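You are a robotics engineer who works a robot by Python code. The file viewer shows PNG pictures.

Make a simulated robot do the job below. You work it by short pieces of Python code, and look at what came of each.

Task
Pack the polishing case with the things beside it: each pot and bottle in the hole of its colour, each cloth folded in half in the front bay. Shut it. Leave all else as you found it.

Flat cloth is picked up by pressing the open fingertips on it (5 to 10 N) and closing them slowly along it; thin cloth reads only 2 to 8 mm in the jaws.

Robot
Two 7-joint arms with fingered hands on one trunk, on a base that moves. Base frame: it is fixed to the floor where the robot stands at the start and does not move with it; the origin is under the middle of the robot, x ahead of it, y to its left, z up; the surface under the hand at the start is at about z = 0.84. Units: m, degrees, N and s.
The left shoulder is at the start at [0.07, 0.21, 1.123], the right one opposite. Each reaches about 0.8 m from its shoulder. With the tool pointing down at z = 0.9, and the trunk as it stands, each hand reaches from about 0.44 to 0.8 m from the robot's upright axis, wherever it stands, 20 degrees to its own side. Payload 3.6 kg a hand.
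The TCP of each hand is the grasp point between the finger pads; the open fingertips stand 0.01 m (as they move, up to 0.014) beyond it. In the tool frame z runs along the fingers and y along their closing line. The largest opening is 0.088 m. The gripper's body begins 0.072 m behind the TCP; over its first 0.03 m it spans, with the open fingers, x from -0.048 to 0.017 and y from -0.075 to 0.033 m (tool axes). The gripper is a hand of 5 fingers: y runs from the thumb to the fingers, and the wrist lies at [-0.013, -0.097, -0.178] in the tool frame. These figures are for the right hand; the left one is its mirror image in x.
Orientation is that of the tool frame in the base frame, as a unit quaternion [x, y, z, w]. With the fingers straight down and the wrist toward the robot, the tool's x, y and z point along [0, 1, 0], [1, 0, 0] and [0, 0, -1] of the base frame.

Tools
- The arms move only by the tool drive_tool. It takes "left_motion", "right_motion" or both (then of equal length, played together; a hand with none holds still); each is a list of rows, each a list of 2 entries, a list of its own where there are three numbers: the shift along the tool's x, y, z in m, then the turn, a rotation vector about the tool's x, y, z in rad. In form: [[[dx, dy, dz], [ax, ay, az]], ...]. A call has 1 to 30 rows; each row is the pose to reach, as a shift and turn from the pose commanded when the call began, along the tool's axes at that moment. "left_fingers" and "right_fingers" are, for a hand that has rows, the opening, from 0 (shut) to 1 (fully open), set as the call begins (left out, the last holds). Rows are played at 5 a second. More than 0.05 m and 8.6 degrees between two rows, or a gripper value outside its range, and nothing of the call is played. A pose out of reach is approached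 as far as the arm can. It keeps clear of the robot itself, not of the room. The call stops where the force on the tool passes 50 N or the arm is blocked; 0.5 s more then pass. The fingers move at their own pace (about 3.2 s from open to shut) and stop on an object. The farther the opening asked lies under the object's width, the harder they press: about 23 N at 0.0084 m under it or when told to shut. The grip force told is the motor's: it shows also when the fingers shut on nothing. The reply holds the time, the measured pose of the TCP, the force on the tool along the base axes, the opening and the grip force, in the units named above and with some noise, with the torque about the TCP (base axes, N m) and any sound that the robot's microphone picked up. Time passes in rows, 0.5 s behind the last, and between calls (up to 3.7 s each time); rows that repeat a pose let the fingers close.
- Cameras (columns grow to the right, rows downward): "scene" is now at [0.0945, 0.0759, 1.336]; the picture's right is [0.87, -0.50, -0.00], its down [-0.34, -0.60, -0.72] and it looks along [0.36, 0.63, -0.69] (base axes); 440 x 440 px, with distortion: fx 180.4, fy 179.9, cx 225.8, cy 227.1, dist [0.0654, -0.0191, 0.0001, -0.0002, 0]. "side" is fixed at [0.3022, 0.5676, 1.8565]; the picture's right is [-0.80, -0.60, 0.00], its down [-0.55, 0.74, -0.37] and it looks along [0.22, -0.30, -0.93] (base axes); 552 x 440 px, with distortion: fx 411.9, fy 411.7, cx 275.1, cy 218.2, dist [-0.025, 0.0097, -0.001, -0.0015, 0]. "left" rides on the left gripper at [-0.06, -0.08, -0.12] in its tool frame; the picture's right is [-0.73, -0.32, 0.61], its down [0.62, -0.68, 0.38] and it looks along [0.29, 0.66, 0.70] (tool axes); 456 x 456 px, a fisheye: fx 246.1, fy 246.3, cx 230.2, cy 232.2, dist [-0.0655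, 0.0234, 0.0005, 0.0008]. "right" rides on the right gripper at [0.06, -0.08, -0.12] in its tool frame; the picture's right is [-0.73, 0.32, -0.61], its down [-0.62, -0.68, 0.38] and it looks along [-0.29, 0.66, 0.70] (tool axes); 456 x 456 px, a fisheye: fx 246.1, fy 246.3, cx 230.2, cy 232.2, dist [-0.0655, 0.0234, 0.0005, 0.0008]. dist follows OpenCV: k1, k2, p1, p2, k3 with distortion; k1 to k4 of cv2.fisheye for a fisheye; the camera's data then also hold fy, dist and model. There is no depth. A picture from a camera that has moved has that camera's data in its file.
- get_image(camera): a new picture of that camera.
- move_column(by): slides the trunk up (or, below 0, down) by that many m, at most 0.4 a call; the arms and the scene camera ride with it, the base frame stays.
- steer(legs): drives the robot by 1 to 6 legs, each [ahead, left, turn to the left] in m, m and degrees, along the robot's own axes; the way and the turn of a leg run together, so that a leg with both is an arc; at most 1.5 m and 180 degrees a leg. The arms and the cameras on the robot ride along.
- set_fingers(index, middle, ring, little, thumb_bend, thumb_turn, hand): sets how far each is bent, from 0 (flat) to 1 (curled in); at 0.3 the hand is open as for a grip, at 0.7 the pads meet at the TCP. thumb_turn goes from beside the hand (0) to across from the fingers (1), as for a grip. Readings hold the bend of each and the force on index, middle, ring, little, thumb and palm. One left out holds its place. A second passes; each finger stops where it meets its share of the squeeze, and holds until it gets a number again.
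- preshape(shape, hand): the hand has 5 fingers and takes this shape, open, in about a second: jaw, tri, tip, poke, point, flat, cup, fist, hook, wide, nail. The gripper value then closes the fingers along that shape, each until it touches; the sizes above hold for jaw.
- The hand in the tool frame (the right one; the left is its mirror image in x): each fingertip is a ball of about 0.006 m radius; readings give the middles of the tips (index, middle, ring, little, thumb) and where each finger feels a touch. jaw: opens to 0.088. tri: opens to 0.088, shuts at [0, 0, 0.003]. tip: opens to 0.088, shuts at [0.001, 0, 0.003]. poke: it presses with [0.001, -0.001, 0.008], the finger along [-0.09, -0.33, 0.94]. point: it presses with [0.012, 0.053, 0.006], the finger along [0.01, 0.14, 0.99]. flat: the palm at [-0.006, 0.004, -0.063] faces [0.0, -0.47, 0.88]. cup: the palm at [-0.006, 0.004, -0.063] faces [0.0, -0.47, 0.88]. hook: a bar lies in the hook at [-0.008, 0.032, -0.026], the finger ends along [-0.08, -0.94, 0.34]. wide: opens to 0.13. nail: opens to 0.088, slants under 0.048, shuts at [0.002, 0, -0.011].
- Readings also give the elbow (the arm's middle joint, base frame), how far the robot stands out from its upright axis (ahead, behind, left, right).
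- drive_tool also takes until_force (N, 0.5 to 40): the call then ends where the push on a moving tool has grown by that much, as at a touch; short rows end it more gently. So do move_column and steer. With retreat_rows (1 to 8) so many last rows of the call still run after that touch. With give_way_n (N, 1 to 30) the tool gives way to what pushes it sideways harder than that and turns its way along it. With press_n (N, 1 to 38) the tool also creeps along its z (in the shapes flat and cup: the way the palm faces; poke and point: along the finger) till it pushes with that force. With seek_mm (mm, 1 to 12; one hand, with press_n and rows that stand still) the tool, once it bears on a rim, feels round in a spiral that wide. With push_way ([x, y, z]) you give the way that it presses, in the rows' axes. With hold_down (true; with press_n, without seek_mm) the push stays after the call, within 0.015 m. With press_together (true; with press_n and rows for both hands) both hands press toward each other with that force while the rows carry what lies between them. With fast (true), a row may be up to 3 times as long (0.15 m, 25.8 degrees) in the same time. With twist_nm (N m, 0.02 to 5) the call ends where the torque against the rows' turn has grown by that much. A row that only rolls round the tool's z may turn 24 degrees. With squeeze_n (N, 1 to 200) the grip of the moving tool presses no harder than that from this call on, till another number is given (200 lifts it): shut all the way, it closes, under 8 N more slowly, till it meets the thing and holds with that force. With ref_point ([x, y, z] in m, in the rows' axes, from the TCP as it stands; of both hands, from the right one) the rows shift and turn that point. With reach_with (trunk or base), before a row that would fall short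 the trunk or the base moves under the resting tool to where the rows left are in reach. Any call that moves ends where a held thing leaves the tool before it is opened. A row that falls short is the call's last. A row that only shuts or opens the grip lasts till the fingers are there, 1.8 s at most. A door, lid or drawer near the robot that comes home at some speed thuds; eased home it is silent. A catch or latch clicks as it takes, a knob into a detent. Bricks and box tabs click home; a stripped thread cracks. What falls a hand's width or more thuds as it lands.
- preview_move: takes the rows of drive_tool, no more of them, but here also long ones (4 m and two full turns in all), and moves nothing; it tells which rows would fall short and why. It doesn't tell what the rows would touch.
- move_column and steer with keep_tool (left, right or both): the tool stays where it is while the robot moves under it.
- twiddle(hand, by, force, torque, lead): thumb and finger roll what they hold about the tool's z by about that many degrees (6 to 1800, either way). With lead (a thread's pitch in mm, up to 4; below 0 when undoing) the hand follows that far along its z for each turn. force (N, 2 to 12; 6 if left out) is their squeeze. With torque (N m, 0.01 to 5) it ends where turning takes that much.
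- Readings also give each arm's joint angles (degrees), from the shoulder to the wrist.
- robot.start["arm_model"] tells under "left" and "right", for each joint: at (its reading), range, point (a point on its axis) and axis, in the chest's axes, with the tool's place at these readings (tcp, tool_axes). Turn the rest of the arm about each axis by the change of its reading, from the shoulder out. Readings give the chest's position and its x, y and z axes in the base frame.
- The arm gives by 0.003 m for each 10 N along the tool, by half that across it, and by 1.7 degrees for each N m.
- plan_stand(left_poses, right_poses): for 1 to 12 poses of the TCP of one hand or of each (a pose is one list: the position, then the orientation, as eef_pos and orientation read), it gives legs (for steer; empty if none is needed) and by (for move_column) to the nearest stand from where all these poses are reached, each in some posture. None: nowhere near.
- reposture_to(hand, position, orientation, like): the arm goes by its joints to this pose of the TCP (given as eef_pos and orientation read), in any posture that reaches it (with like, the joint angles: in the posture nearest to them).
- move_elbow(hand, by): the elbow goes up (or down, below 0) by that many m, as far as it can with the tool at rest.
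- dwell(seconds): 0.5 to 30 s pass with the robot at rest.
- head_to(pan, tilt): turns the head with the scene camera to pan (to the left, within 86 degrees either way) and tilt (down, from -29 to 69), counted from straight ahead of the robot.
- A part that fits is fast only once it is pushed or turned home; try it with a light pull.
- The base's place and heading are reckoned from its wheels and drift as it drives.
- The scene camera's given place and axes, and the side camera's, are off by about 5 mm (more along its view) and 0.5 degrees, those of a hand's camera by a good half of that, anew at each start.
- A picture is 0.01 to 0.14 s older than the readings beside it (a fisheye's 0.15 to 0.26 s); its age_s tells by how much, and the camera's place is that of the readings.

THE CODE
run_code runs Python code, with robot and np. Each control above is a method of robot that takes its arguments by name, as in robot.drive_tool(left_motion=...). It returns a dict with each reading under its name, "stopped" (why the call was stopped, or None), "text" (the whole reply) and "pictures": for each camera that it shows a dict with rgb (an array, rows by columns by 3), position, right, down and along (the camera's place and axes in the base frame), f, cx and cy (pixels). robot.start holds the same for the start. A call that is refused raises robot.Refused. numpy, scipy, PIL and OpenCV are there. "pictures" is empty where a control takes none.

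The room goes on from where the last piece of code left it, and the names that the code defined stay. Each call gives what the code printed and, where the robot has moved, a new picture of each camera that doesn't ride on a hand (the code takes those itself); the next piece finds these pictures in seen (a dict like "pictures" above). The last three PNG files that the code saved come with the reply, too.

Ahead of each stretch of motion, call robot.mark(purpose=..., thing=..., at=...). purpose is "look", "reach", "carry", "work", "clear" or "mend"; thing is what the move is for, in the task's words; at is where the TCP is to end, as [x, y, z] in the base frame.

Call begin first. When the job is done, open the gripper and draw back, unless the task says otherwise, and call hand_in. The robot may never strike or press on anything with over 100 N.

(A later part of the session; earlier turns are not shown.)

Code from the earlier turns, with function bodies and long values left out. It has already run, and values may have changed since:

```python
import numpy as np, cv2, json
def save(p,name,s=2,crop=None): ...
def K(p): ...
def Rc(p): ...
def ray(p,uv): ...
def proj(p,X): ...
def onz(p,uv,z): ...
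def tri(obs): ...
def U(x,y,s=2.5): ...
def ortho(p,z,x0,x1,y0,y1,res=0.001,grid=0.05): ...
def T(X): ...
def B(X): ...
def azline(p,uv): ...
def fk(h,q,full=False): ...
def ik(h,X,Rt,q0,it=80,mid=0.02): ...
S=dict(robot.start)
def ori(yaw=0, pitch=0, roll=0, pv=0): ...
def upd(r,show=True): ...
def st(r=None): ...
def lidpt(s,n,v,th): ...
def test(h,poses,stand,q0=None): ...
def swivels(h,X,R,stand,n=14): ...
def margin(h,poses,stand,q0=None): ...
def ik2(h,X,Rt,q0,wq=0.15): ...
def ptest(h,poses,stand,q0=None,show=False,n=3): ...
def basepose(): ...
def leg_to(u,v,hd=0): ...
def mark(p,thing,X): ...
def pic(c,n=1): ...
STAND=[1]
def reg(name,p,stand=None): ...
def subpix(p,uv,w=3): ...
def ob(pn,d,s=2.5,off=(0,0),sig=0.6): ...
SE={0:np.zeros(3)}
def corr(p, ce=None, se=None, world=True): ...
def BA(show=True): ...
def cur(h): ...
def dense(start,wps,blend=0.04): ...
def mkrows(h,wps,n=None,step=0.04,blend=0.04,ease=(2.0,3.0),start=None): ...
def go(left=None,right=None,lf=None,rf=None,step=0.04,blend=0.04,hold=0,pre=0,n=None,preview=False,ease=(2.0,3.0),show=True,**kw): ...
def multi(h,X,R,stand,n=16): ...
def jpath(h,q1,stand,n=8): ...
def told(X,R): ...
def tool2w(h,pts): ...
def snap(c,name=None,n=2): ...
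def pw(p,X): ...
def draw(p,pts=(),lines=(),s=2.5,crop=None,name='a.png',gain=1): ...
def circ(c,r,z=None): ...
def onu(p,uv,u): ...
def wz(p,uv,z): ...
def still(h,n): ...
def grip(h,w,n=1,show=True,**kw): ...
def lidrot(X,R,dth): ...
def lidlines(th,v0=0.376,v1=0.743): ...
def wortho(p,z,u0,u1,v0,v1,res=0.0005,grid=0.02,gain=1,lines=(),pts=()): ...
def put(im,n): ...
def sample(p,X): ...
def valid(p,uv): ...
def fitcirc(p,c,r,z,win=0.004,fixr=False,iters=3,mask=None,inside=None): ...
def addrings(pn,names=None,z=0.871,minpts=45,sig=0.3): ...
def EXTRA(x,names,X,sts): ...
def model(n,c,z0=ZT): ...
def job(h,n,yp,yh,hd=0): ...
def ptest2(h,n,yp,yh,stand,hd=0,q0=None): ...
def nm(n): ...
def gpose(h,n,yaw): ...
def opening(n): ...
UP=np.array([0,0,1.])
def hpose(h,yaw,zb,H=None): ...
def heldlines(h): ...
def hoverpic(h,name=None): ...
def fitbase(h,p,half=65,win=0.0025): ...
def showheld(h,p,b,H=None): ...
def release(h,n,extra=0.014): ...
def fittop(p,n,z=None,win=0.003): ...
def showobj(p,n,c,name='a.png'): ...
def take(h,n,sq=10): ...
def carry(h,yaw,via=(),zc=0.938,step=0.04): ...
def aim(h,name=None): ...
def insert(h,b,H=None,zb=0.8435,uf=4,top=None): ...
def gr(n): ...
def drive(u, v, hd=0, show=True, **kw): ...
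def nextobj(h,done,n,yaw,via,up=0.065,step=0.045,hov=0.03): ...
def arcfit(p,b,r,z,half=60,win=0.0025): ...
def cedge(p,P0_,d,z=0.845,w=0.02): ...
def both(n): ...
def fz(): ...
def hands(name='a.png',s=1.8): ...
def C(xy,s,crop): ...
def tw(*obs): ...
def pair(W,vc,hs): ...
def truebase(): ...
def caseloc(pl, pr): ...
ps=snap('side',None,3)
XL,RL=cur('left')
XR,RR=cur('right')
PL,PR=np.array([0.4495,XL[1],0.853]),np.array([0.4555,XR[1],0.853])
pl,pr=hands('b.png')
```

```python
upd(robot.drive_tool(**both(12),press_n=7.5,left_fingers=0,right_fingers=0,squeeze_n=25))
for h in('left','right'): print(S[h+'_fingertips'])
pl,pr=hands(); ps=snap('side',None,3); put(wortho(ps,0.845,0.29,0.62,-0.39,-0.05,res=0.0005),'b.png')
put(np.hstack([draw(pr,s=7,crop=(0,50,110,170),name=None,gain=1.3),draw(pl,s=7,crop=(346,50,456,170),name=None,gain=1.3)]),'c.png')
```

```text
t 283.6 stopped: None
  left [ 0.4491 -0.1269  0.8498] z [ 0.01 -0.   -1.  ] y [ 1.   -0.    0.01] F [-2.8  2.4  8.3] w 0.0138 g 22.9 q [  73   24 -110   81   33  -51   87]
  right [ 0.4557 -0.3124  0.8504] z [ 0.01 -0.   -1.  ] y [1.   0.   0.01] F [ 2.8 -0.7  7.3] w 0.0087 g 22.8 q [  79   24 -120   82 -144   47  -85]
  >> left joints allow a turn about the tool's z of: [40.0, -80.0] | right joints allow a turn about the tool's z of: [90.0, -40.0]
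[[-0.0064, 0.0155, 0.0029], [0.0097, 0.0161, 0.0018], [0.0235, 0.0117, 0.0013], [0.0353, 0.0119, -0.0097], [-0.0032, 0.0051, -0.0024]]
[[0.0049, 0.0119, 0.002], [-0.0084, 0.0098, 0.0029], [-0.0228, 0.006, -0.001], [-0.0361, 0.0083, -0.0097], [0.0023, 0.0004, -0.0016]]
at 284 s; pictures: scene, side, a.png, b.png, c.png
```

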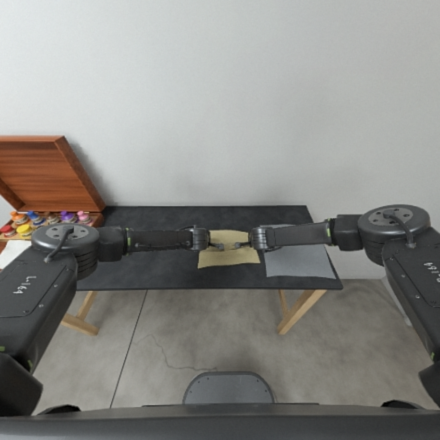

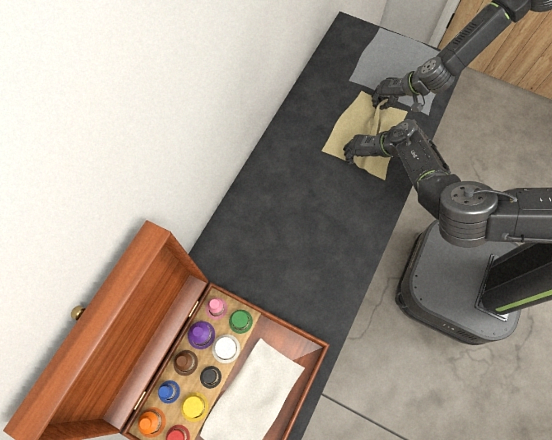

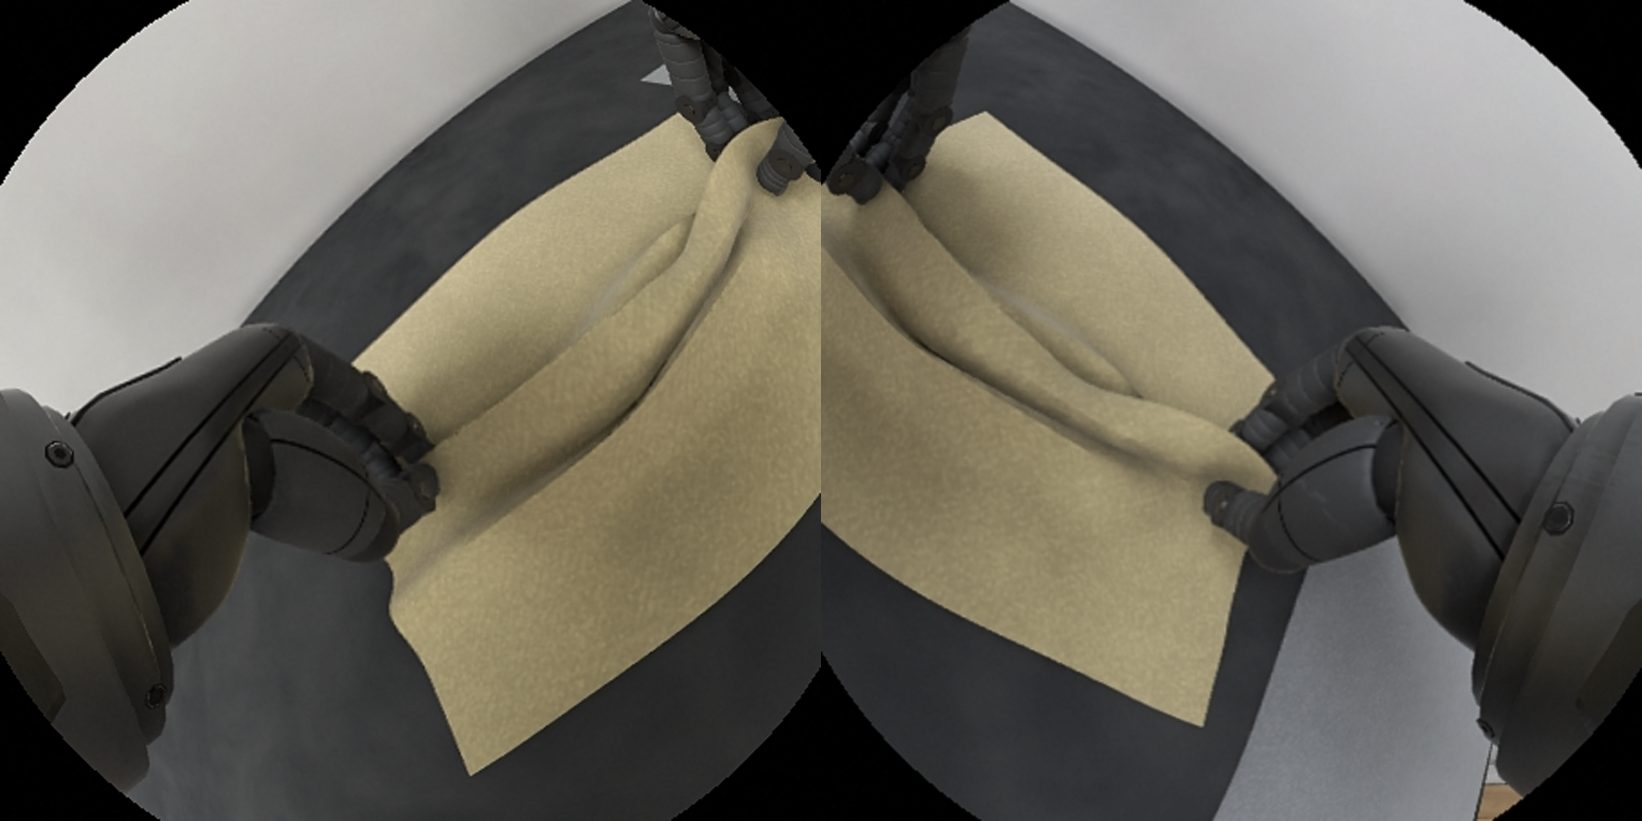

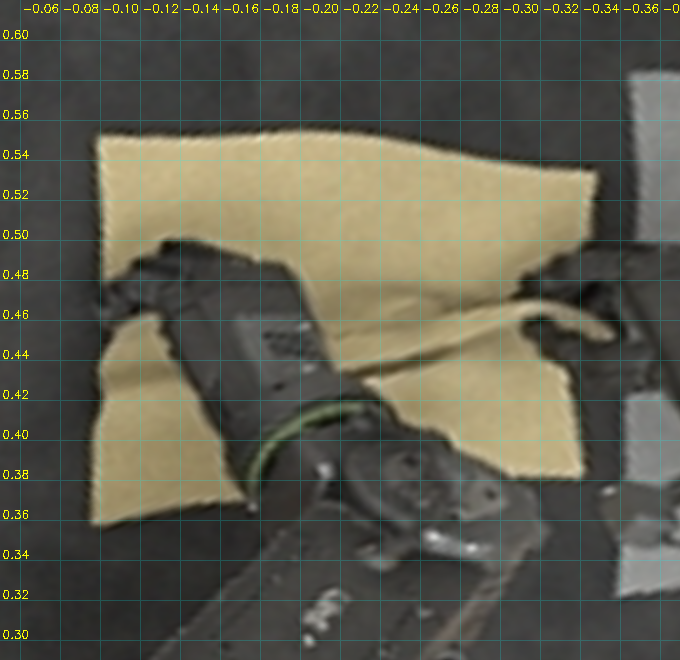

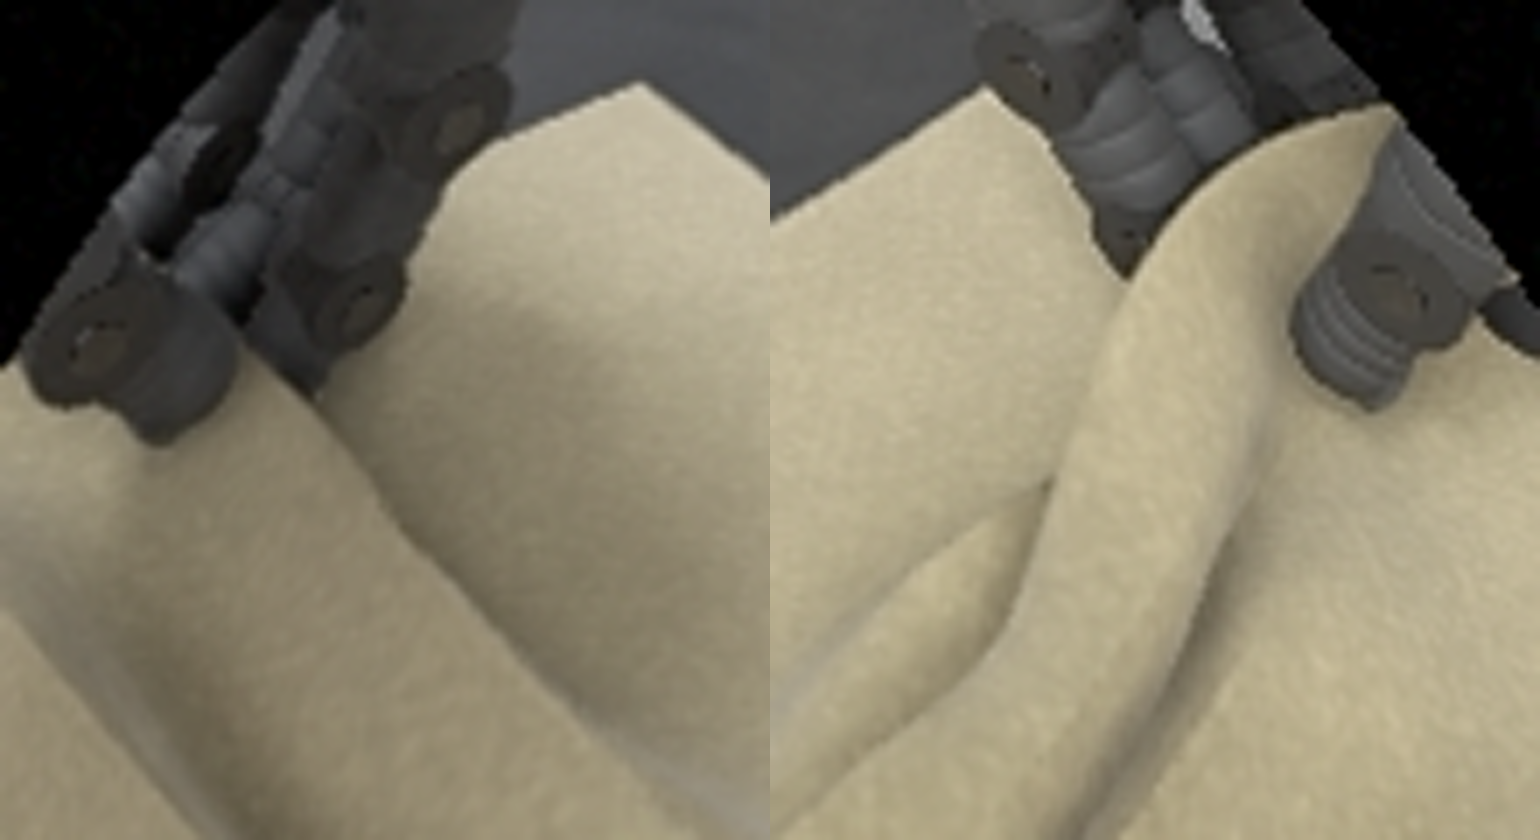

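```python
XL,RL=cur('left'); XR,RR=cur('right')
mark('work','yellow cloth',XR+UP*0.15)
go(left=[(XL+UP*0.045,RL)],right=[(XR+UP*0.03,RR)],step=0.008,ease=(3,1))
for h in('left','right'): print(S[h+'_fingertips'])
pl,pr=hands(); ps=snap('side',None,3); put(wortho(ps,0.845,0.29,0.62,-0.39,-0.05,res=0.0005),'b.png')
pc=snap('scene',None,4); draw(pc,s=12,crop=(185,210,275,280),name='c.png')
```

```text
t 285.8 stopped: None
  left [ 0.4499 -0.1272  0.8916] z [-0.  0. -1.] y [ 1. -0. -0.] F [ 0.3 -0.8 -0.1] w 0.0129 g 23.0 q [  77   27 -108   87   37  -56   85]
  right [ 0.4554 -0.3125  0.8771] z [ 0.  0. -1.] y [1. 0. 0.] F [0.8 1.1 0.2] w 0.0045 g 22.8 q [  83   26 -120   86 -142   50  -86]
  >> left joints allow a turn about the tool's z of: [40.0, -90.0] | right joints allow a turn about the tool's z of: [90.0, -40.0]
[[-0.0015, 0.0155, 0.0024], [0.0103, 0.0153, 0.0023], [0.0235, 0.0117, 0.0013], [0.0353, 0.0119, -0.0097], [-0.0014, 0.0049, -0.0033]]
[[0.0047, 0.0108, 0.0033], [-0.0101, 0.0092, 0.0033], [-0.0233, 0.004, 0.0002], [-0.0359, 0.0053, -0.01], [0.0023, 0.0004, -0.0016]]
at 286 s; pictures: scene, side, a.png, b.png, c.png
```

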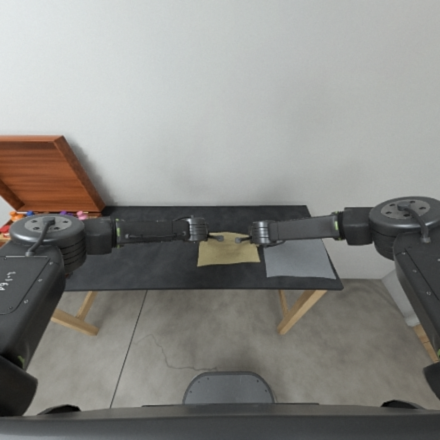

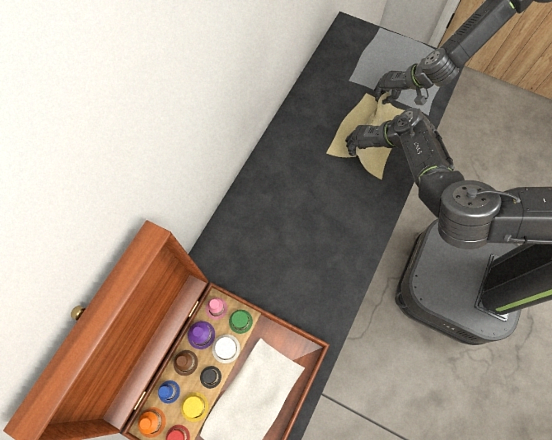

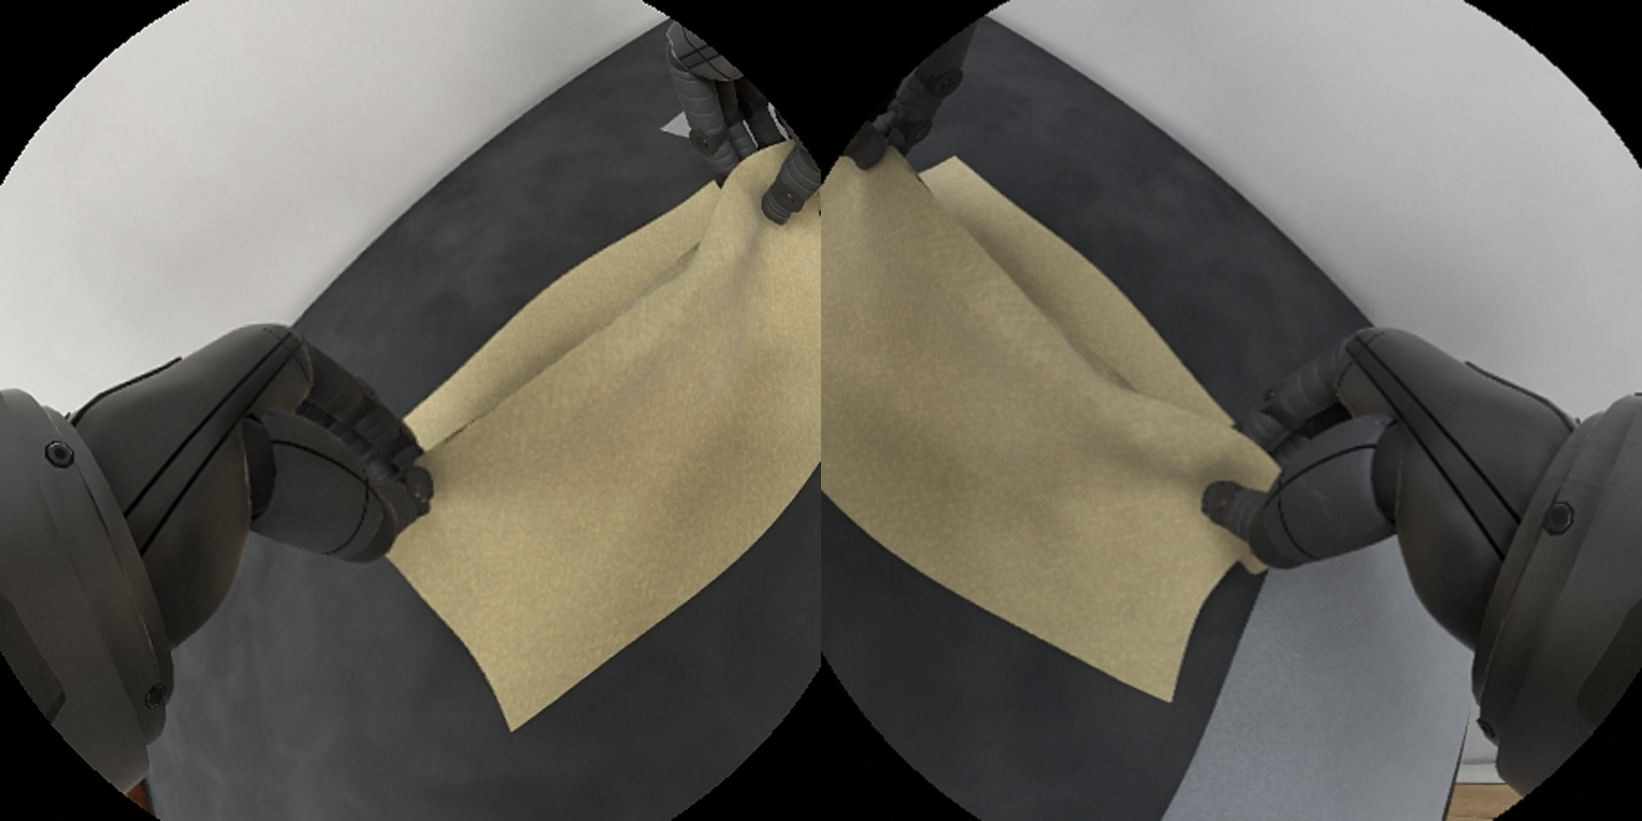

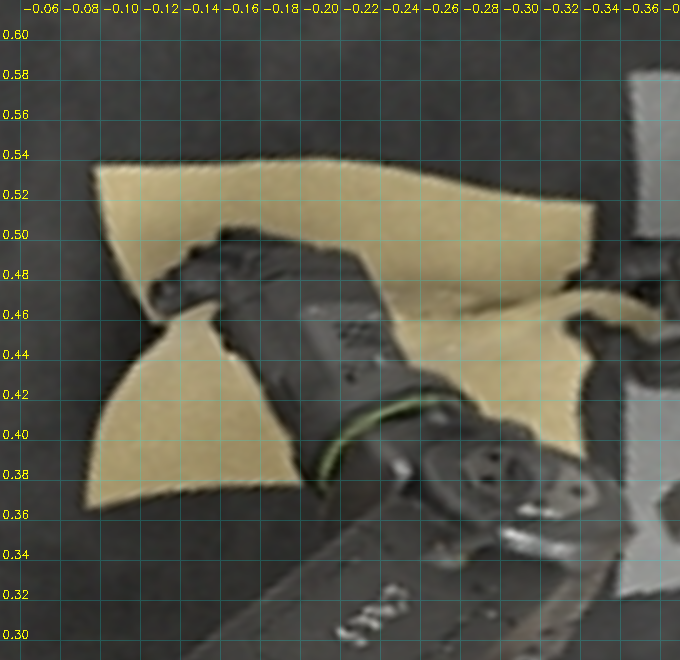

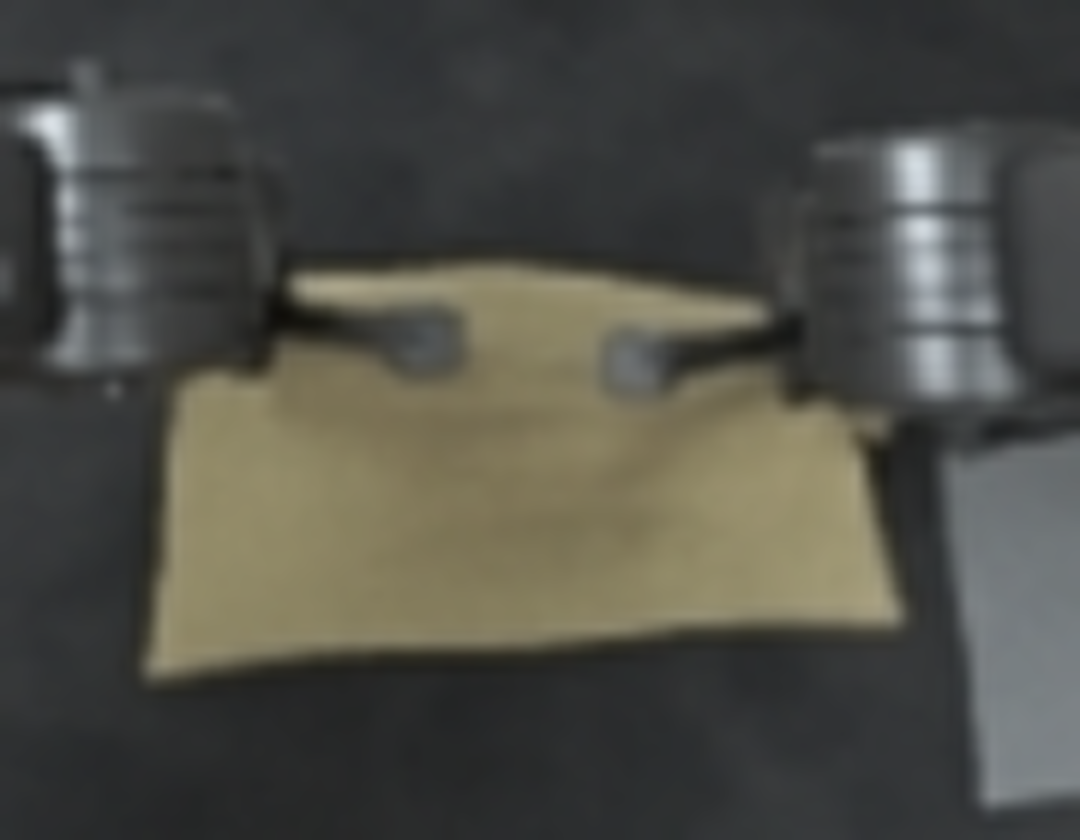

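```python
mark('mend','yellow cloth',[0.452,-0.127,0.86])
grip('left',0.7,show=False)
pl,pr=hands(); ps=snap('side',None,3); put(wortho(ps,0.845,0.29,0.62,-0.39,-0.05,res=0.0005),'b.png')
put(np.hstack([draw(pl,s=5,crop=(170,190,330,370),name=None,gain=1.3),draw(pr,s=7.5,crop=(0,50,110,170),name=None,gain=1.3)]),'c.png')
```

```text
at 287 s; pictures: scene, side, a.png, b.png, c.png
```

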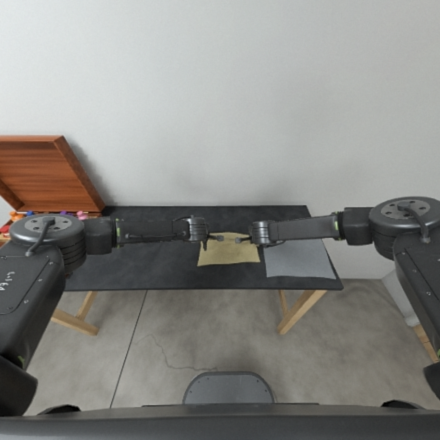

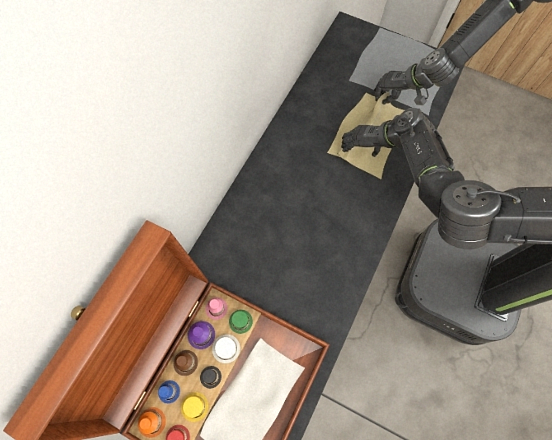

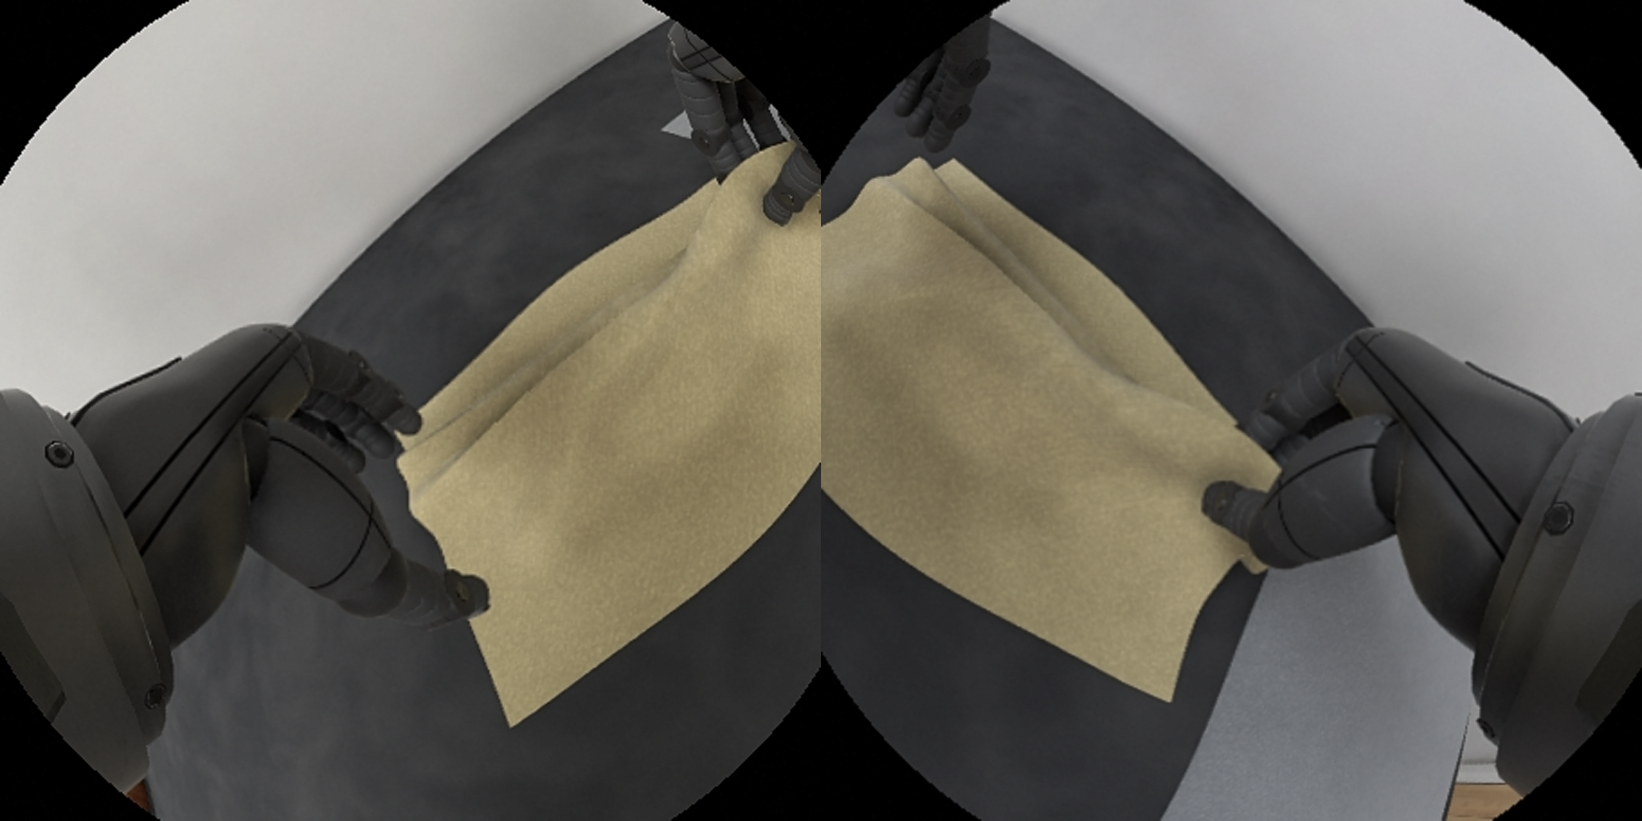

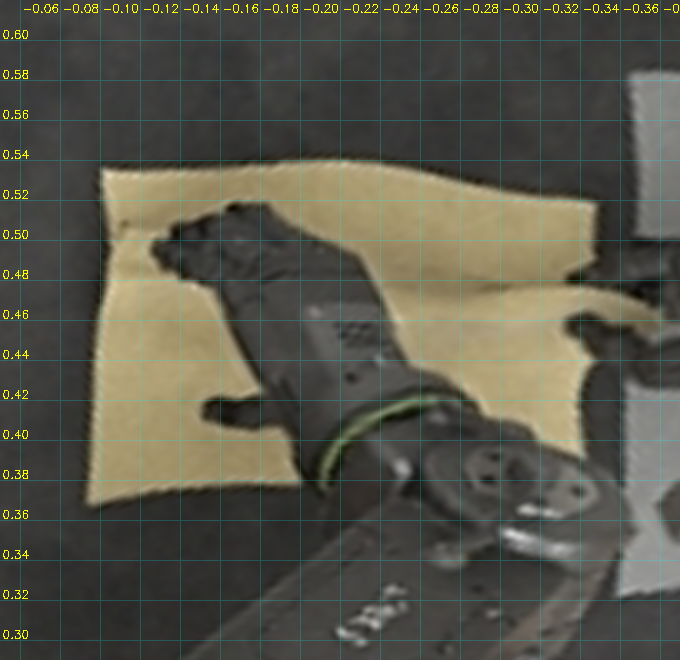

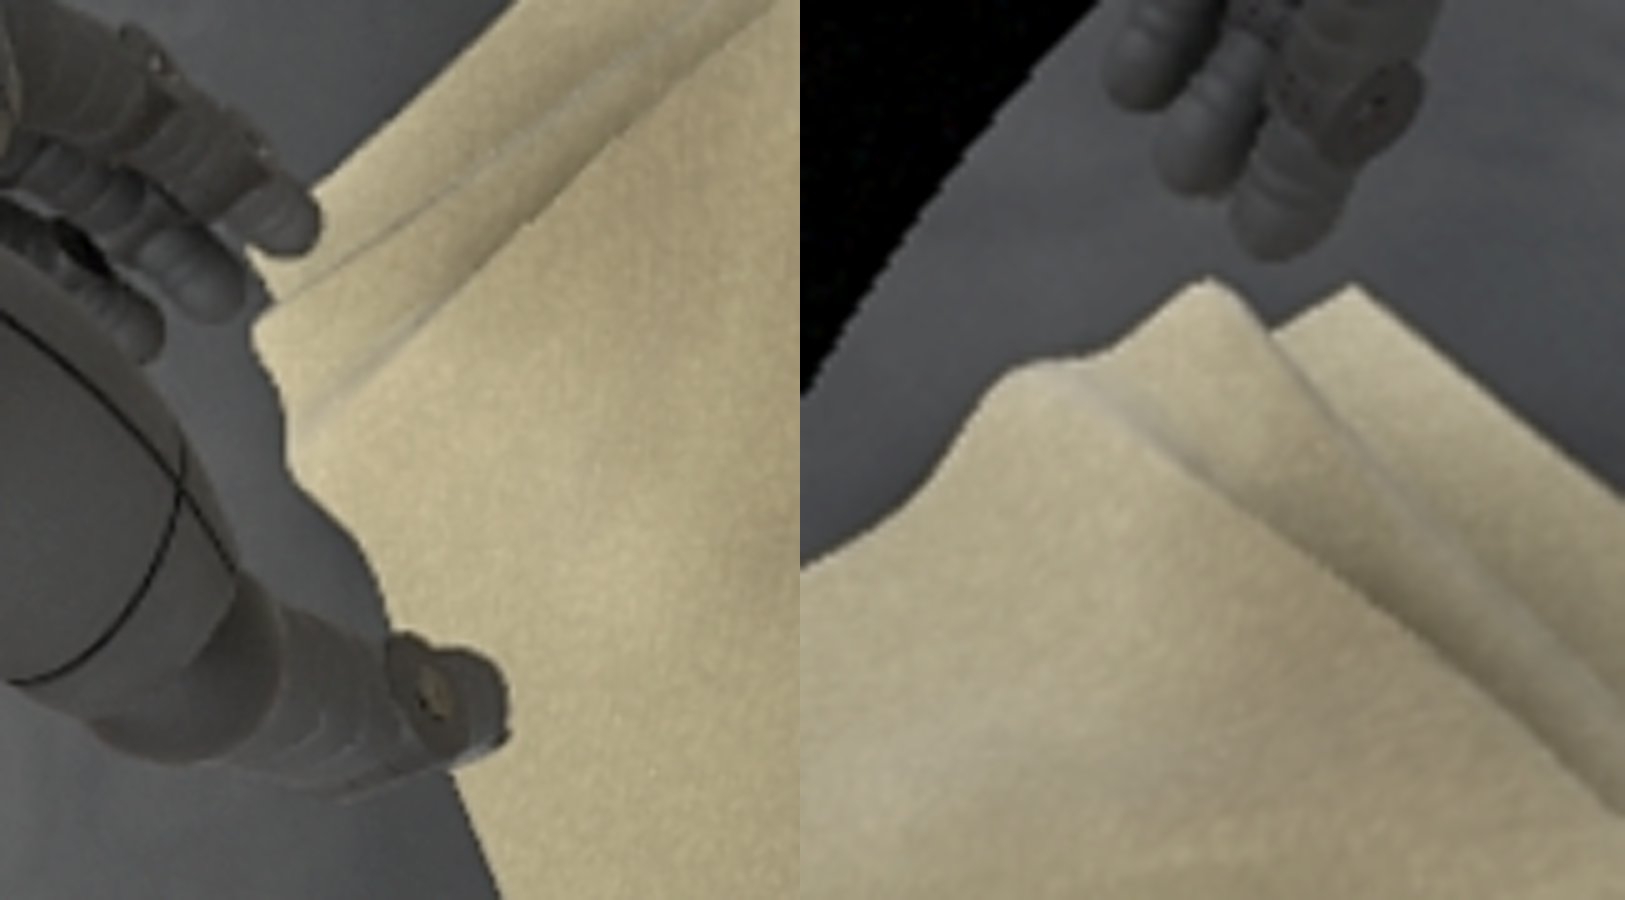

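```python
for n,a,b_ in[('crest',(252,328),(1208-800,278)),('bump',(288,462),(1025-800,364)),('foot',(365,555),(915-800,495))]: print(n,tw((pl,C(a,5,(170,190))),(pr,C(b_,7.5,(0,50)))))
print('BL',wz(pr,C((1353-800,285),7.5,(0,50)),0.844),'FL',wz(pl,U(511,727,1.8),0.844))
for xy in[(400,455),(470,415),(540,365),(620,305)]: print(wz(pl,U(*xy,1.8),0.866))
```

```text
crest (array([ 0.5027, -0.105 ,  0.8588]), [0.0002, 0.0002])
bump (array([ 0.4796, -0.0987,  0.8533]), [0.0004, 0.0004])
foot (array([ 0.4622, -0.1003,  0.844 ]), [0.0012, 0.0012])
BL [ 0.5322 -0.103   0.844 ] FL [ 0.3673 -0.097   0.844 ]
[ 0.4971 -0.1115  0.866 ]
[ 0.4891 -0.1495  0.866 ]
[ 0.4856 -0.1861  0.866 ]
[ 0.482  -0.2289  0.866 ]
at 287 s; pictures: none, as the robot has not moved
```

```python
PL=np.array([0.473,-0.129,0.8535])
mark('mend','yellow cloth',[0.456,-0.129,0.857])
go(left=[(PL+UP*0.028,ori(0)),(PL,ori(0))],lf=0.92,step=0.011,blend=0.008,show=False); print(fz(),S['left_fingertips'])
go(left=[(np.array([0.463,-0.129,0.854]),ori(0)),(np.array([0.457,-0.129,0.856]),ori(0))],n=10,lf=0.25,ease=(1,1),show=False); print(fz(),S['left_fingertips'],S['stopped'])
pl,pr=hands(); ps=snap('side',None,3); put(wortho(ps,0.845,0.29,0.62,-0.39,-0.05,res=0.0005),'b.png')
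put(np.hstack([draw(pl,s=5,crop=(170,190,330,370),name=None,gain=1.3),draw(pr,s=7.5,crop=(0,50,110,170),name=None,gain=1.3)]),'c.png')
```

```text
([0.2, -0.1], [0.8538, 0.8768]) [[-0.0055, 0.0451, 0.004], [0.0094, 0.0467, 0.0031], [0.0232, 0.0455, -0.0007], [0.0358, 0.0446, -0.0154], [0.0004, -0.0471, 0.0021]]
([-0.4, -0.1], [0.8559, 0.8768]) [[-0.0047, 0.0174, 0.0029], [0.0087, 0.0175, 0.0028], [0.0223, 0.0159, 0.0004], [0.0365, 0.0194, -0.0107], [-0.0003, -0.0167, 0.0022]] None
at 292 s; pictures: scene, side, a.png, b.png, c.png
```

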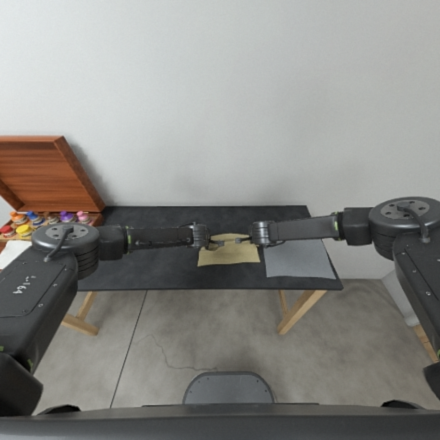

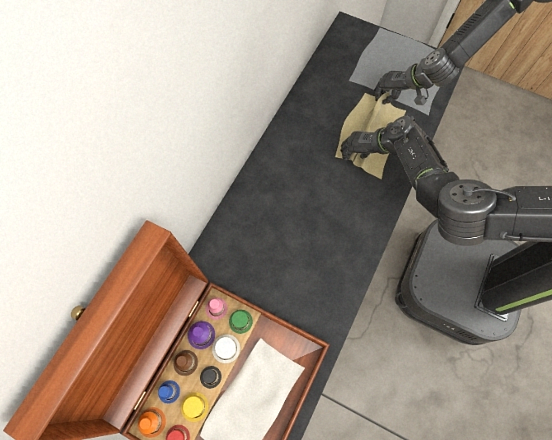

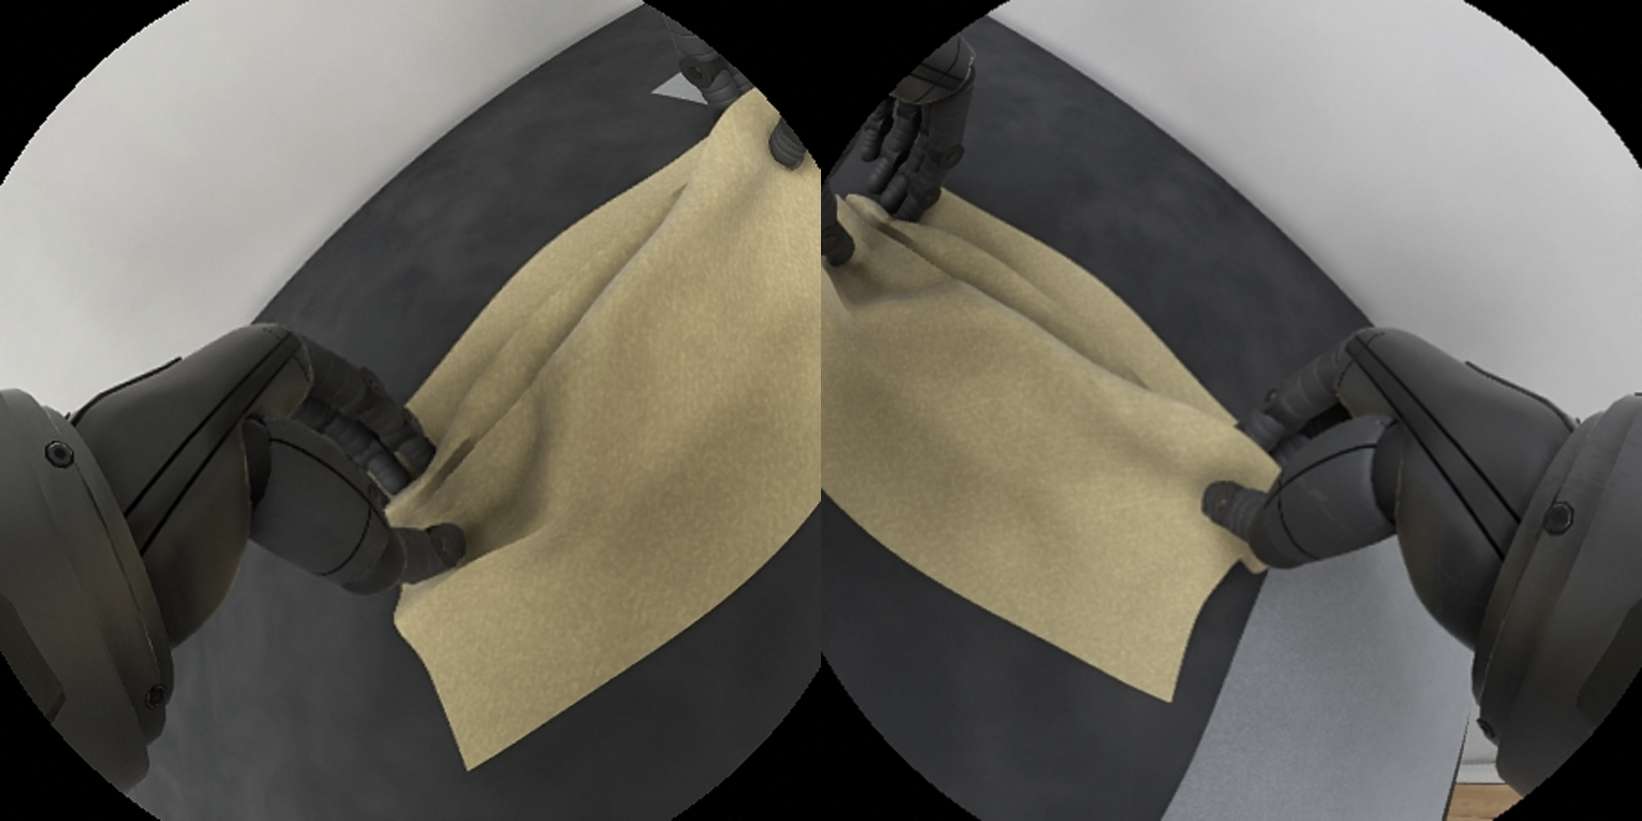

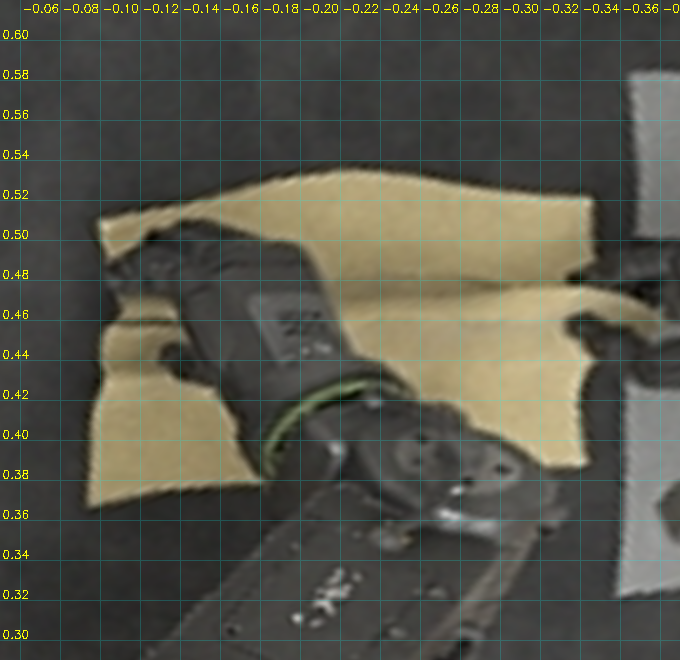

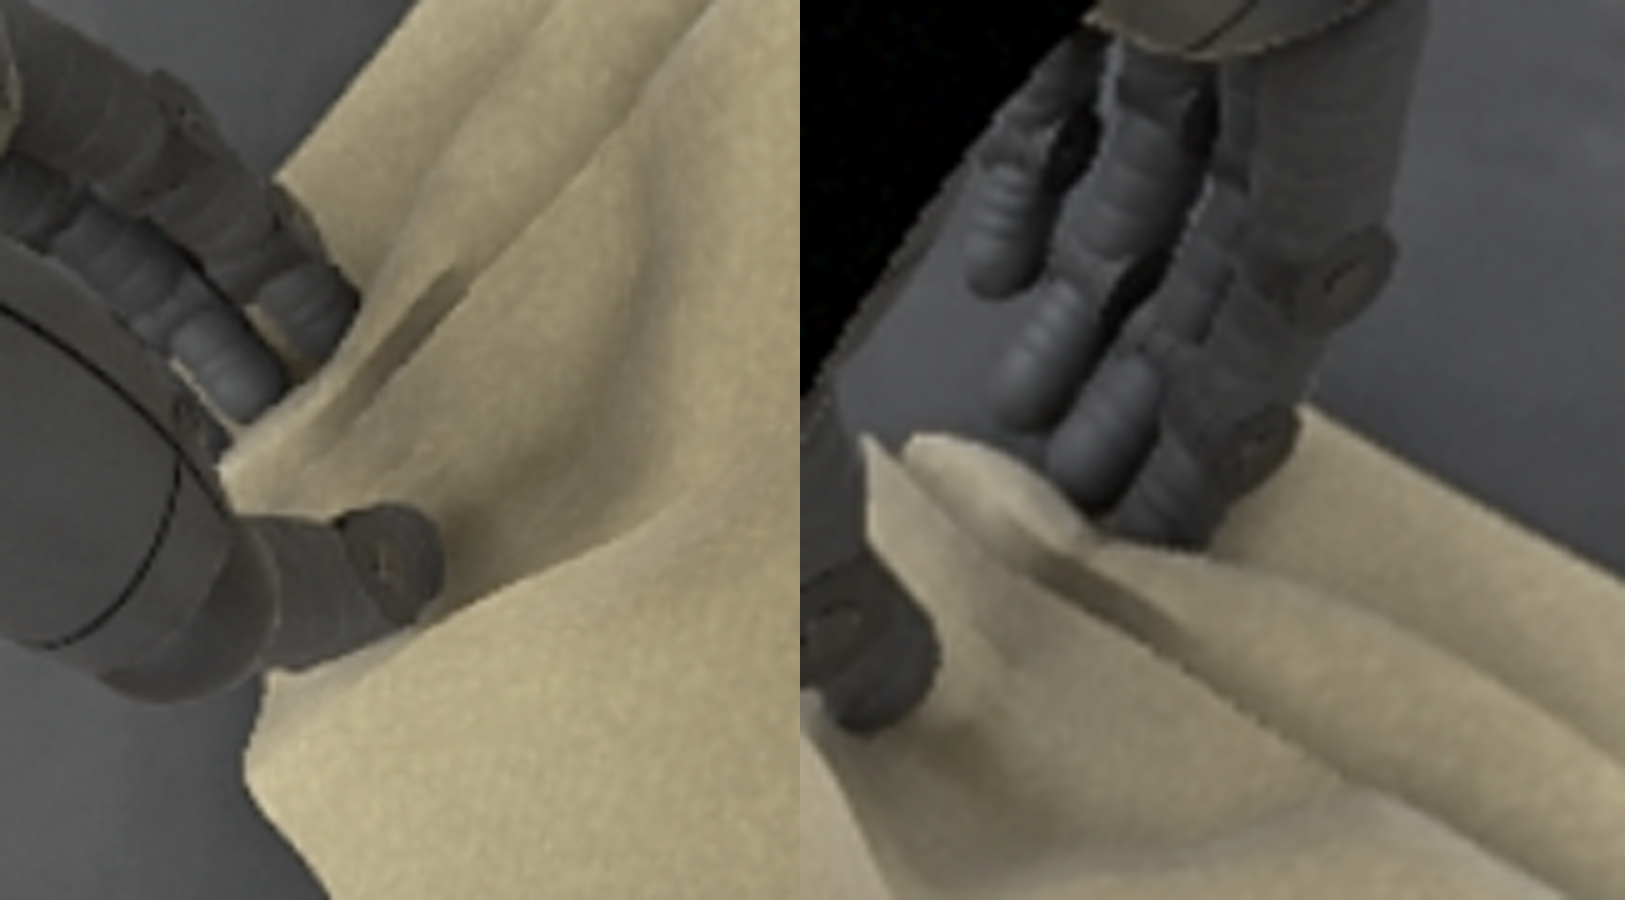

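```python
st()
```

```text
t 292.4 stopped: None
  left [ 0.457  -0.1296  0.8559] z [ 0.   -0.01 -1.  ] y [ 1. -0.  0.] F [ 0.6  0.5 -0.4] w 0.0231 g 0.1 q [  73   24 -108   80   35  -51   85]
  right [ 0.4553 -0.3128  0.8768] z [ 0.  0. -1.] y [1. 0. 0.] F [ 0.6  0.  -0.1] w 0.0045 g 22.9 q [  82   26 -120   86 -142   50  -86]
at 292 s; pictures: none, as the robot has not moved
```

```python
pl,pr=hands('a.png')
ps=snap('scene'); pd=snap('side')
put(np.hstack([wortho(ps,0.845,0.28,0.66,-0.66,-0.04,res=0.0008),]),'b.png')
put(np.hstack([draw(ps,s=2,name=None),draw(pd,s=2,name=None)]),'c.png')
```

```text
at 292 s; pictures: a.png, b.png, c.png
```

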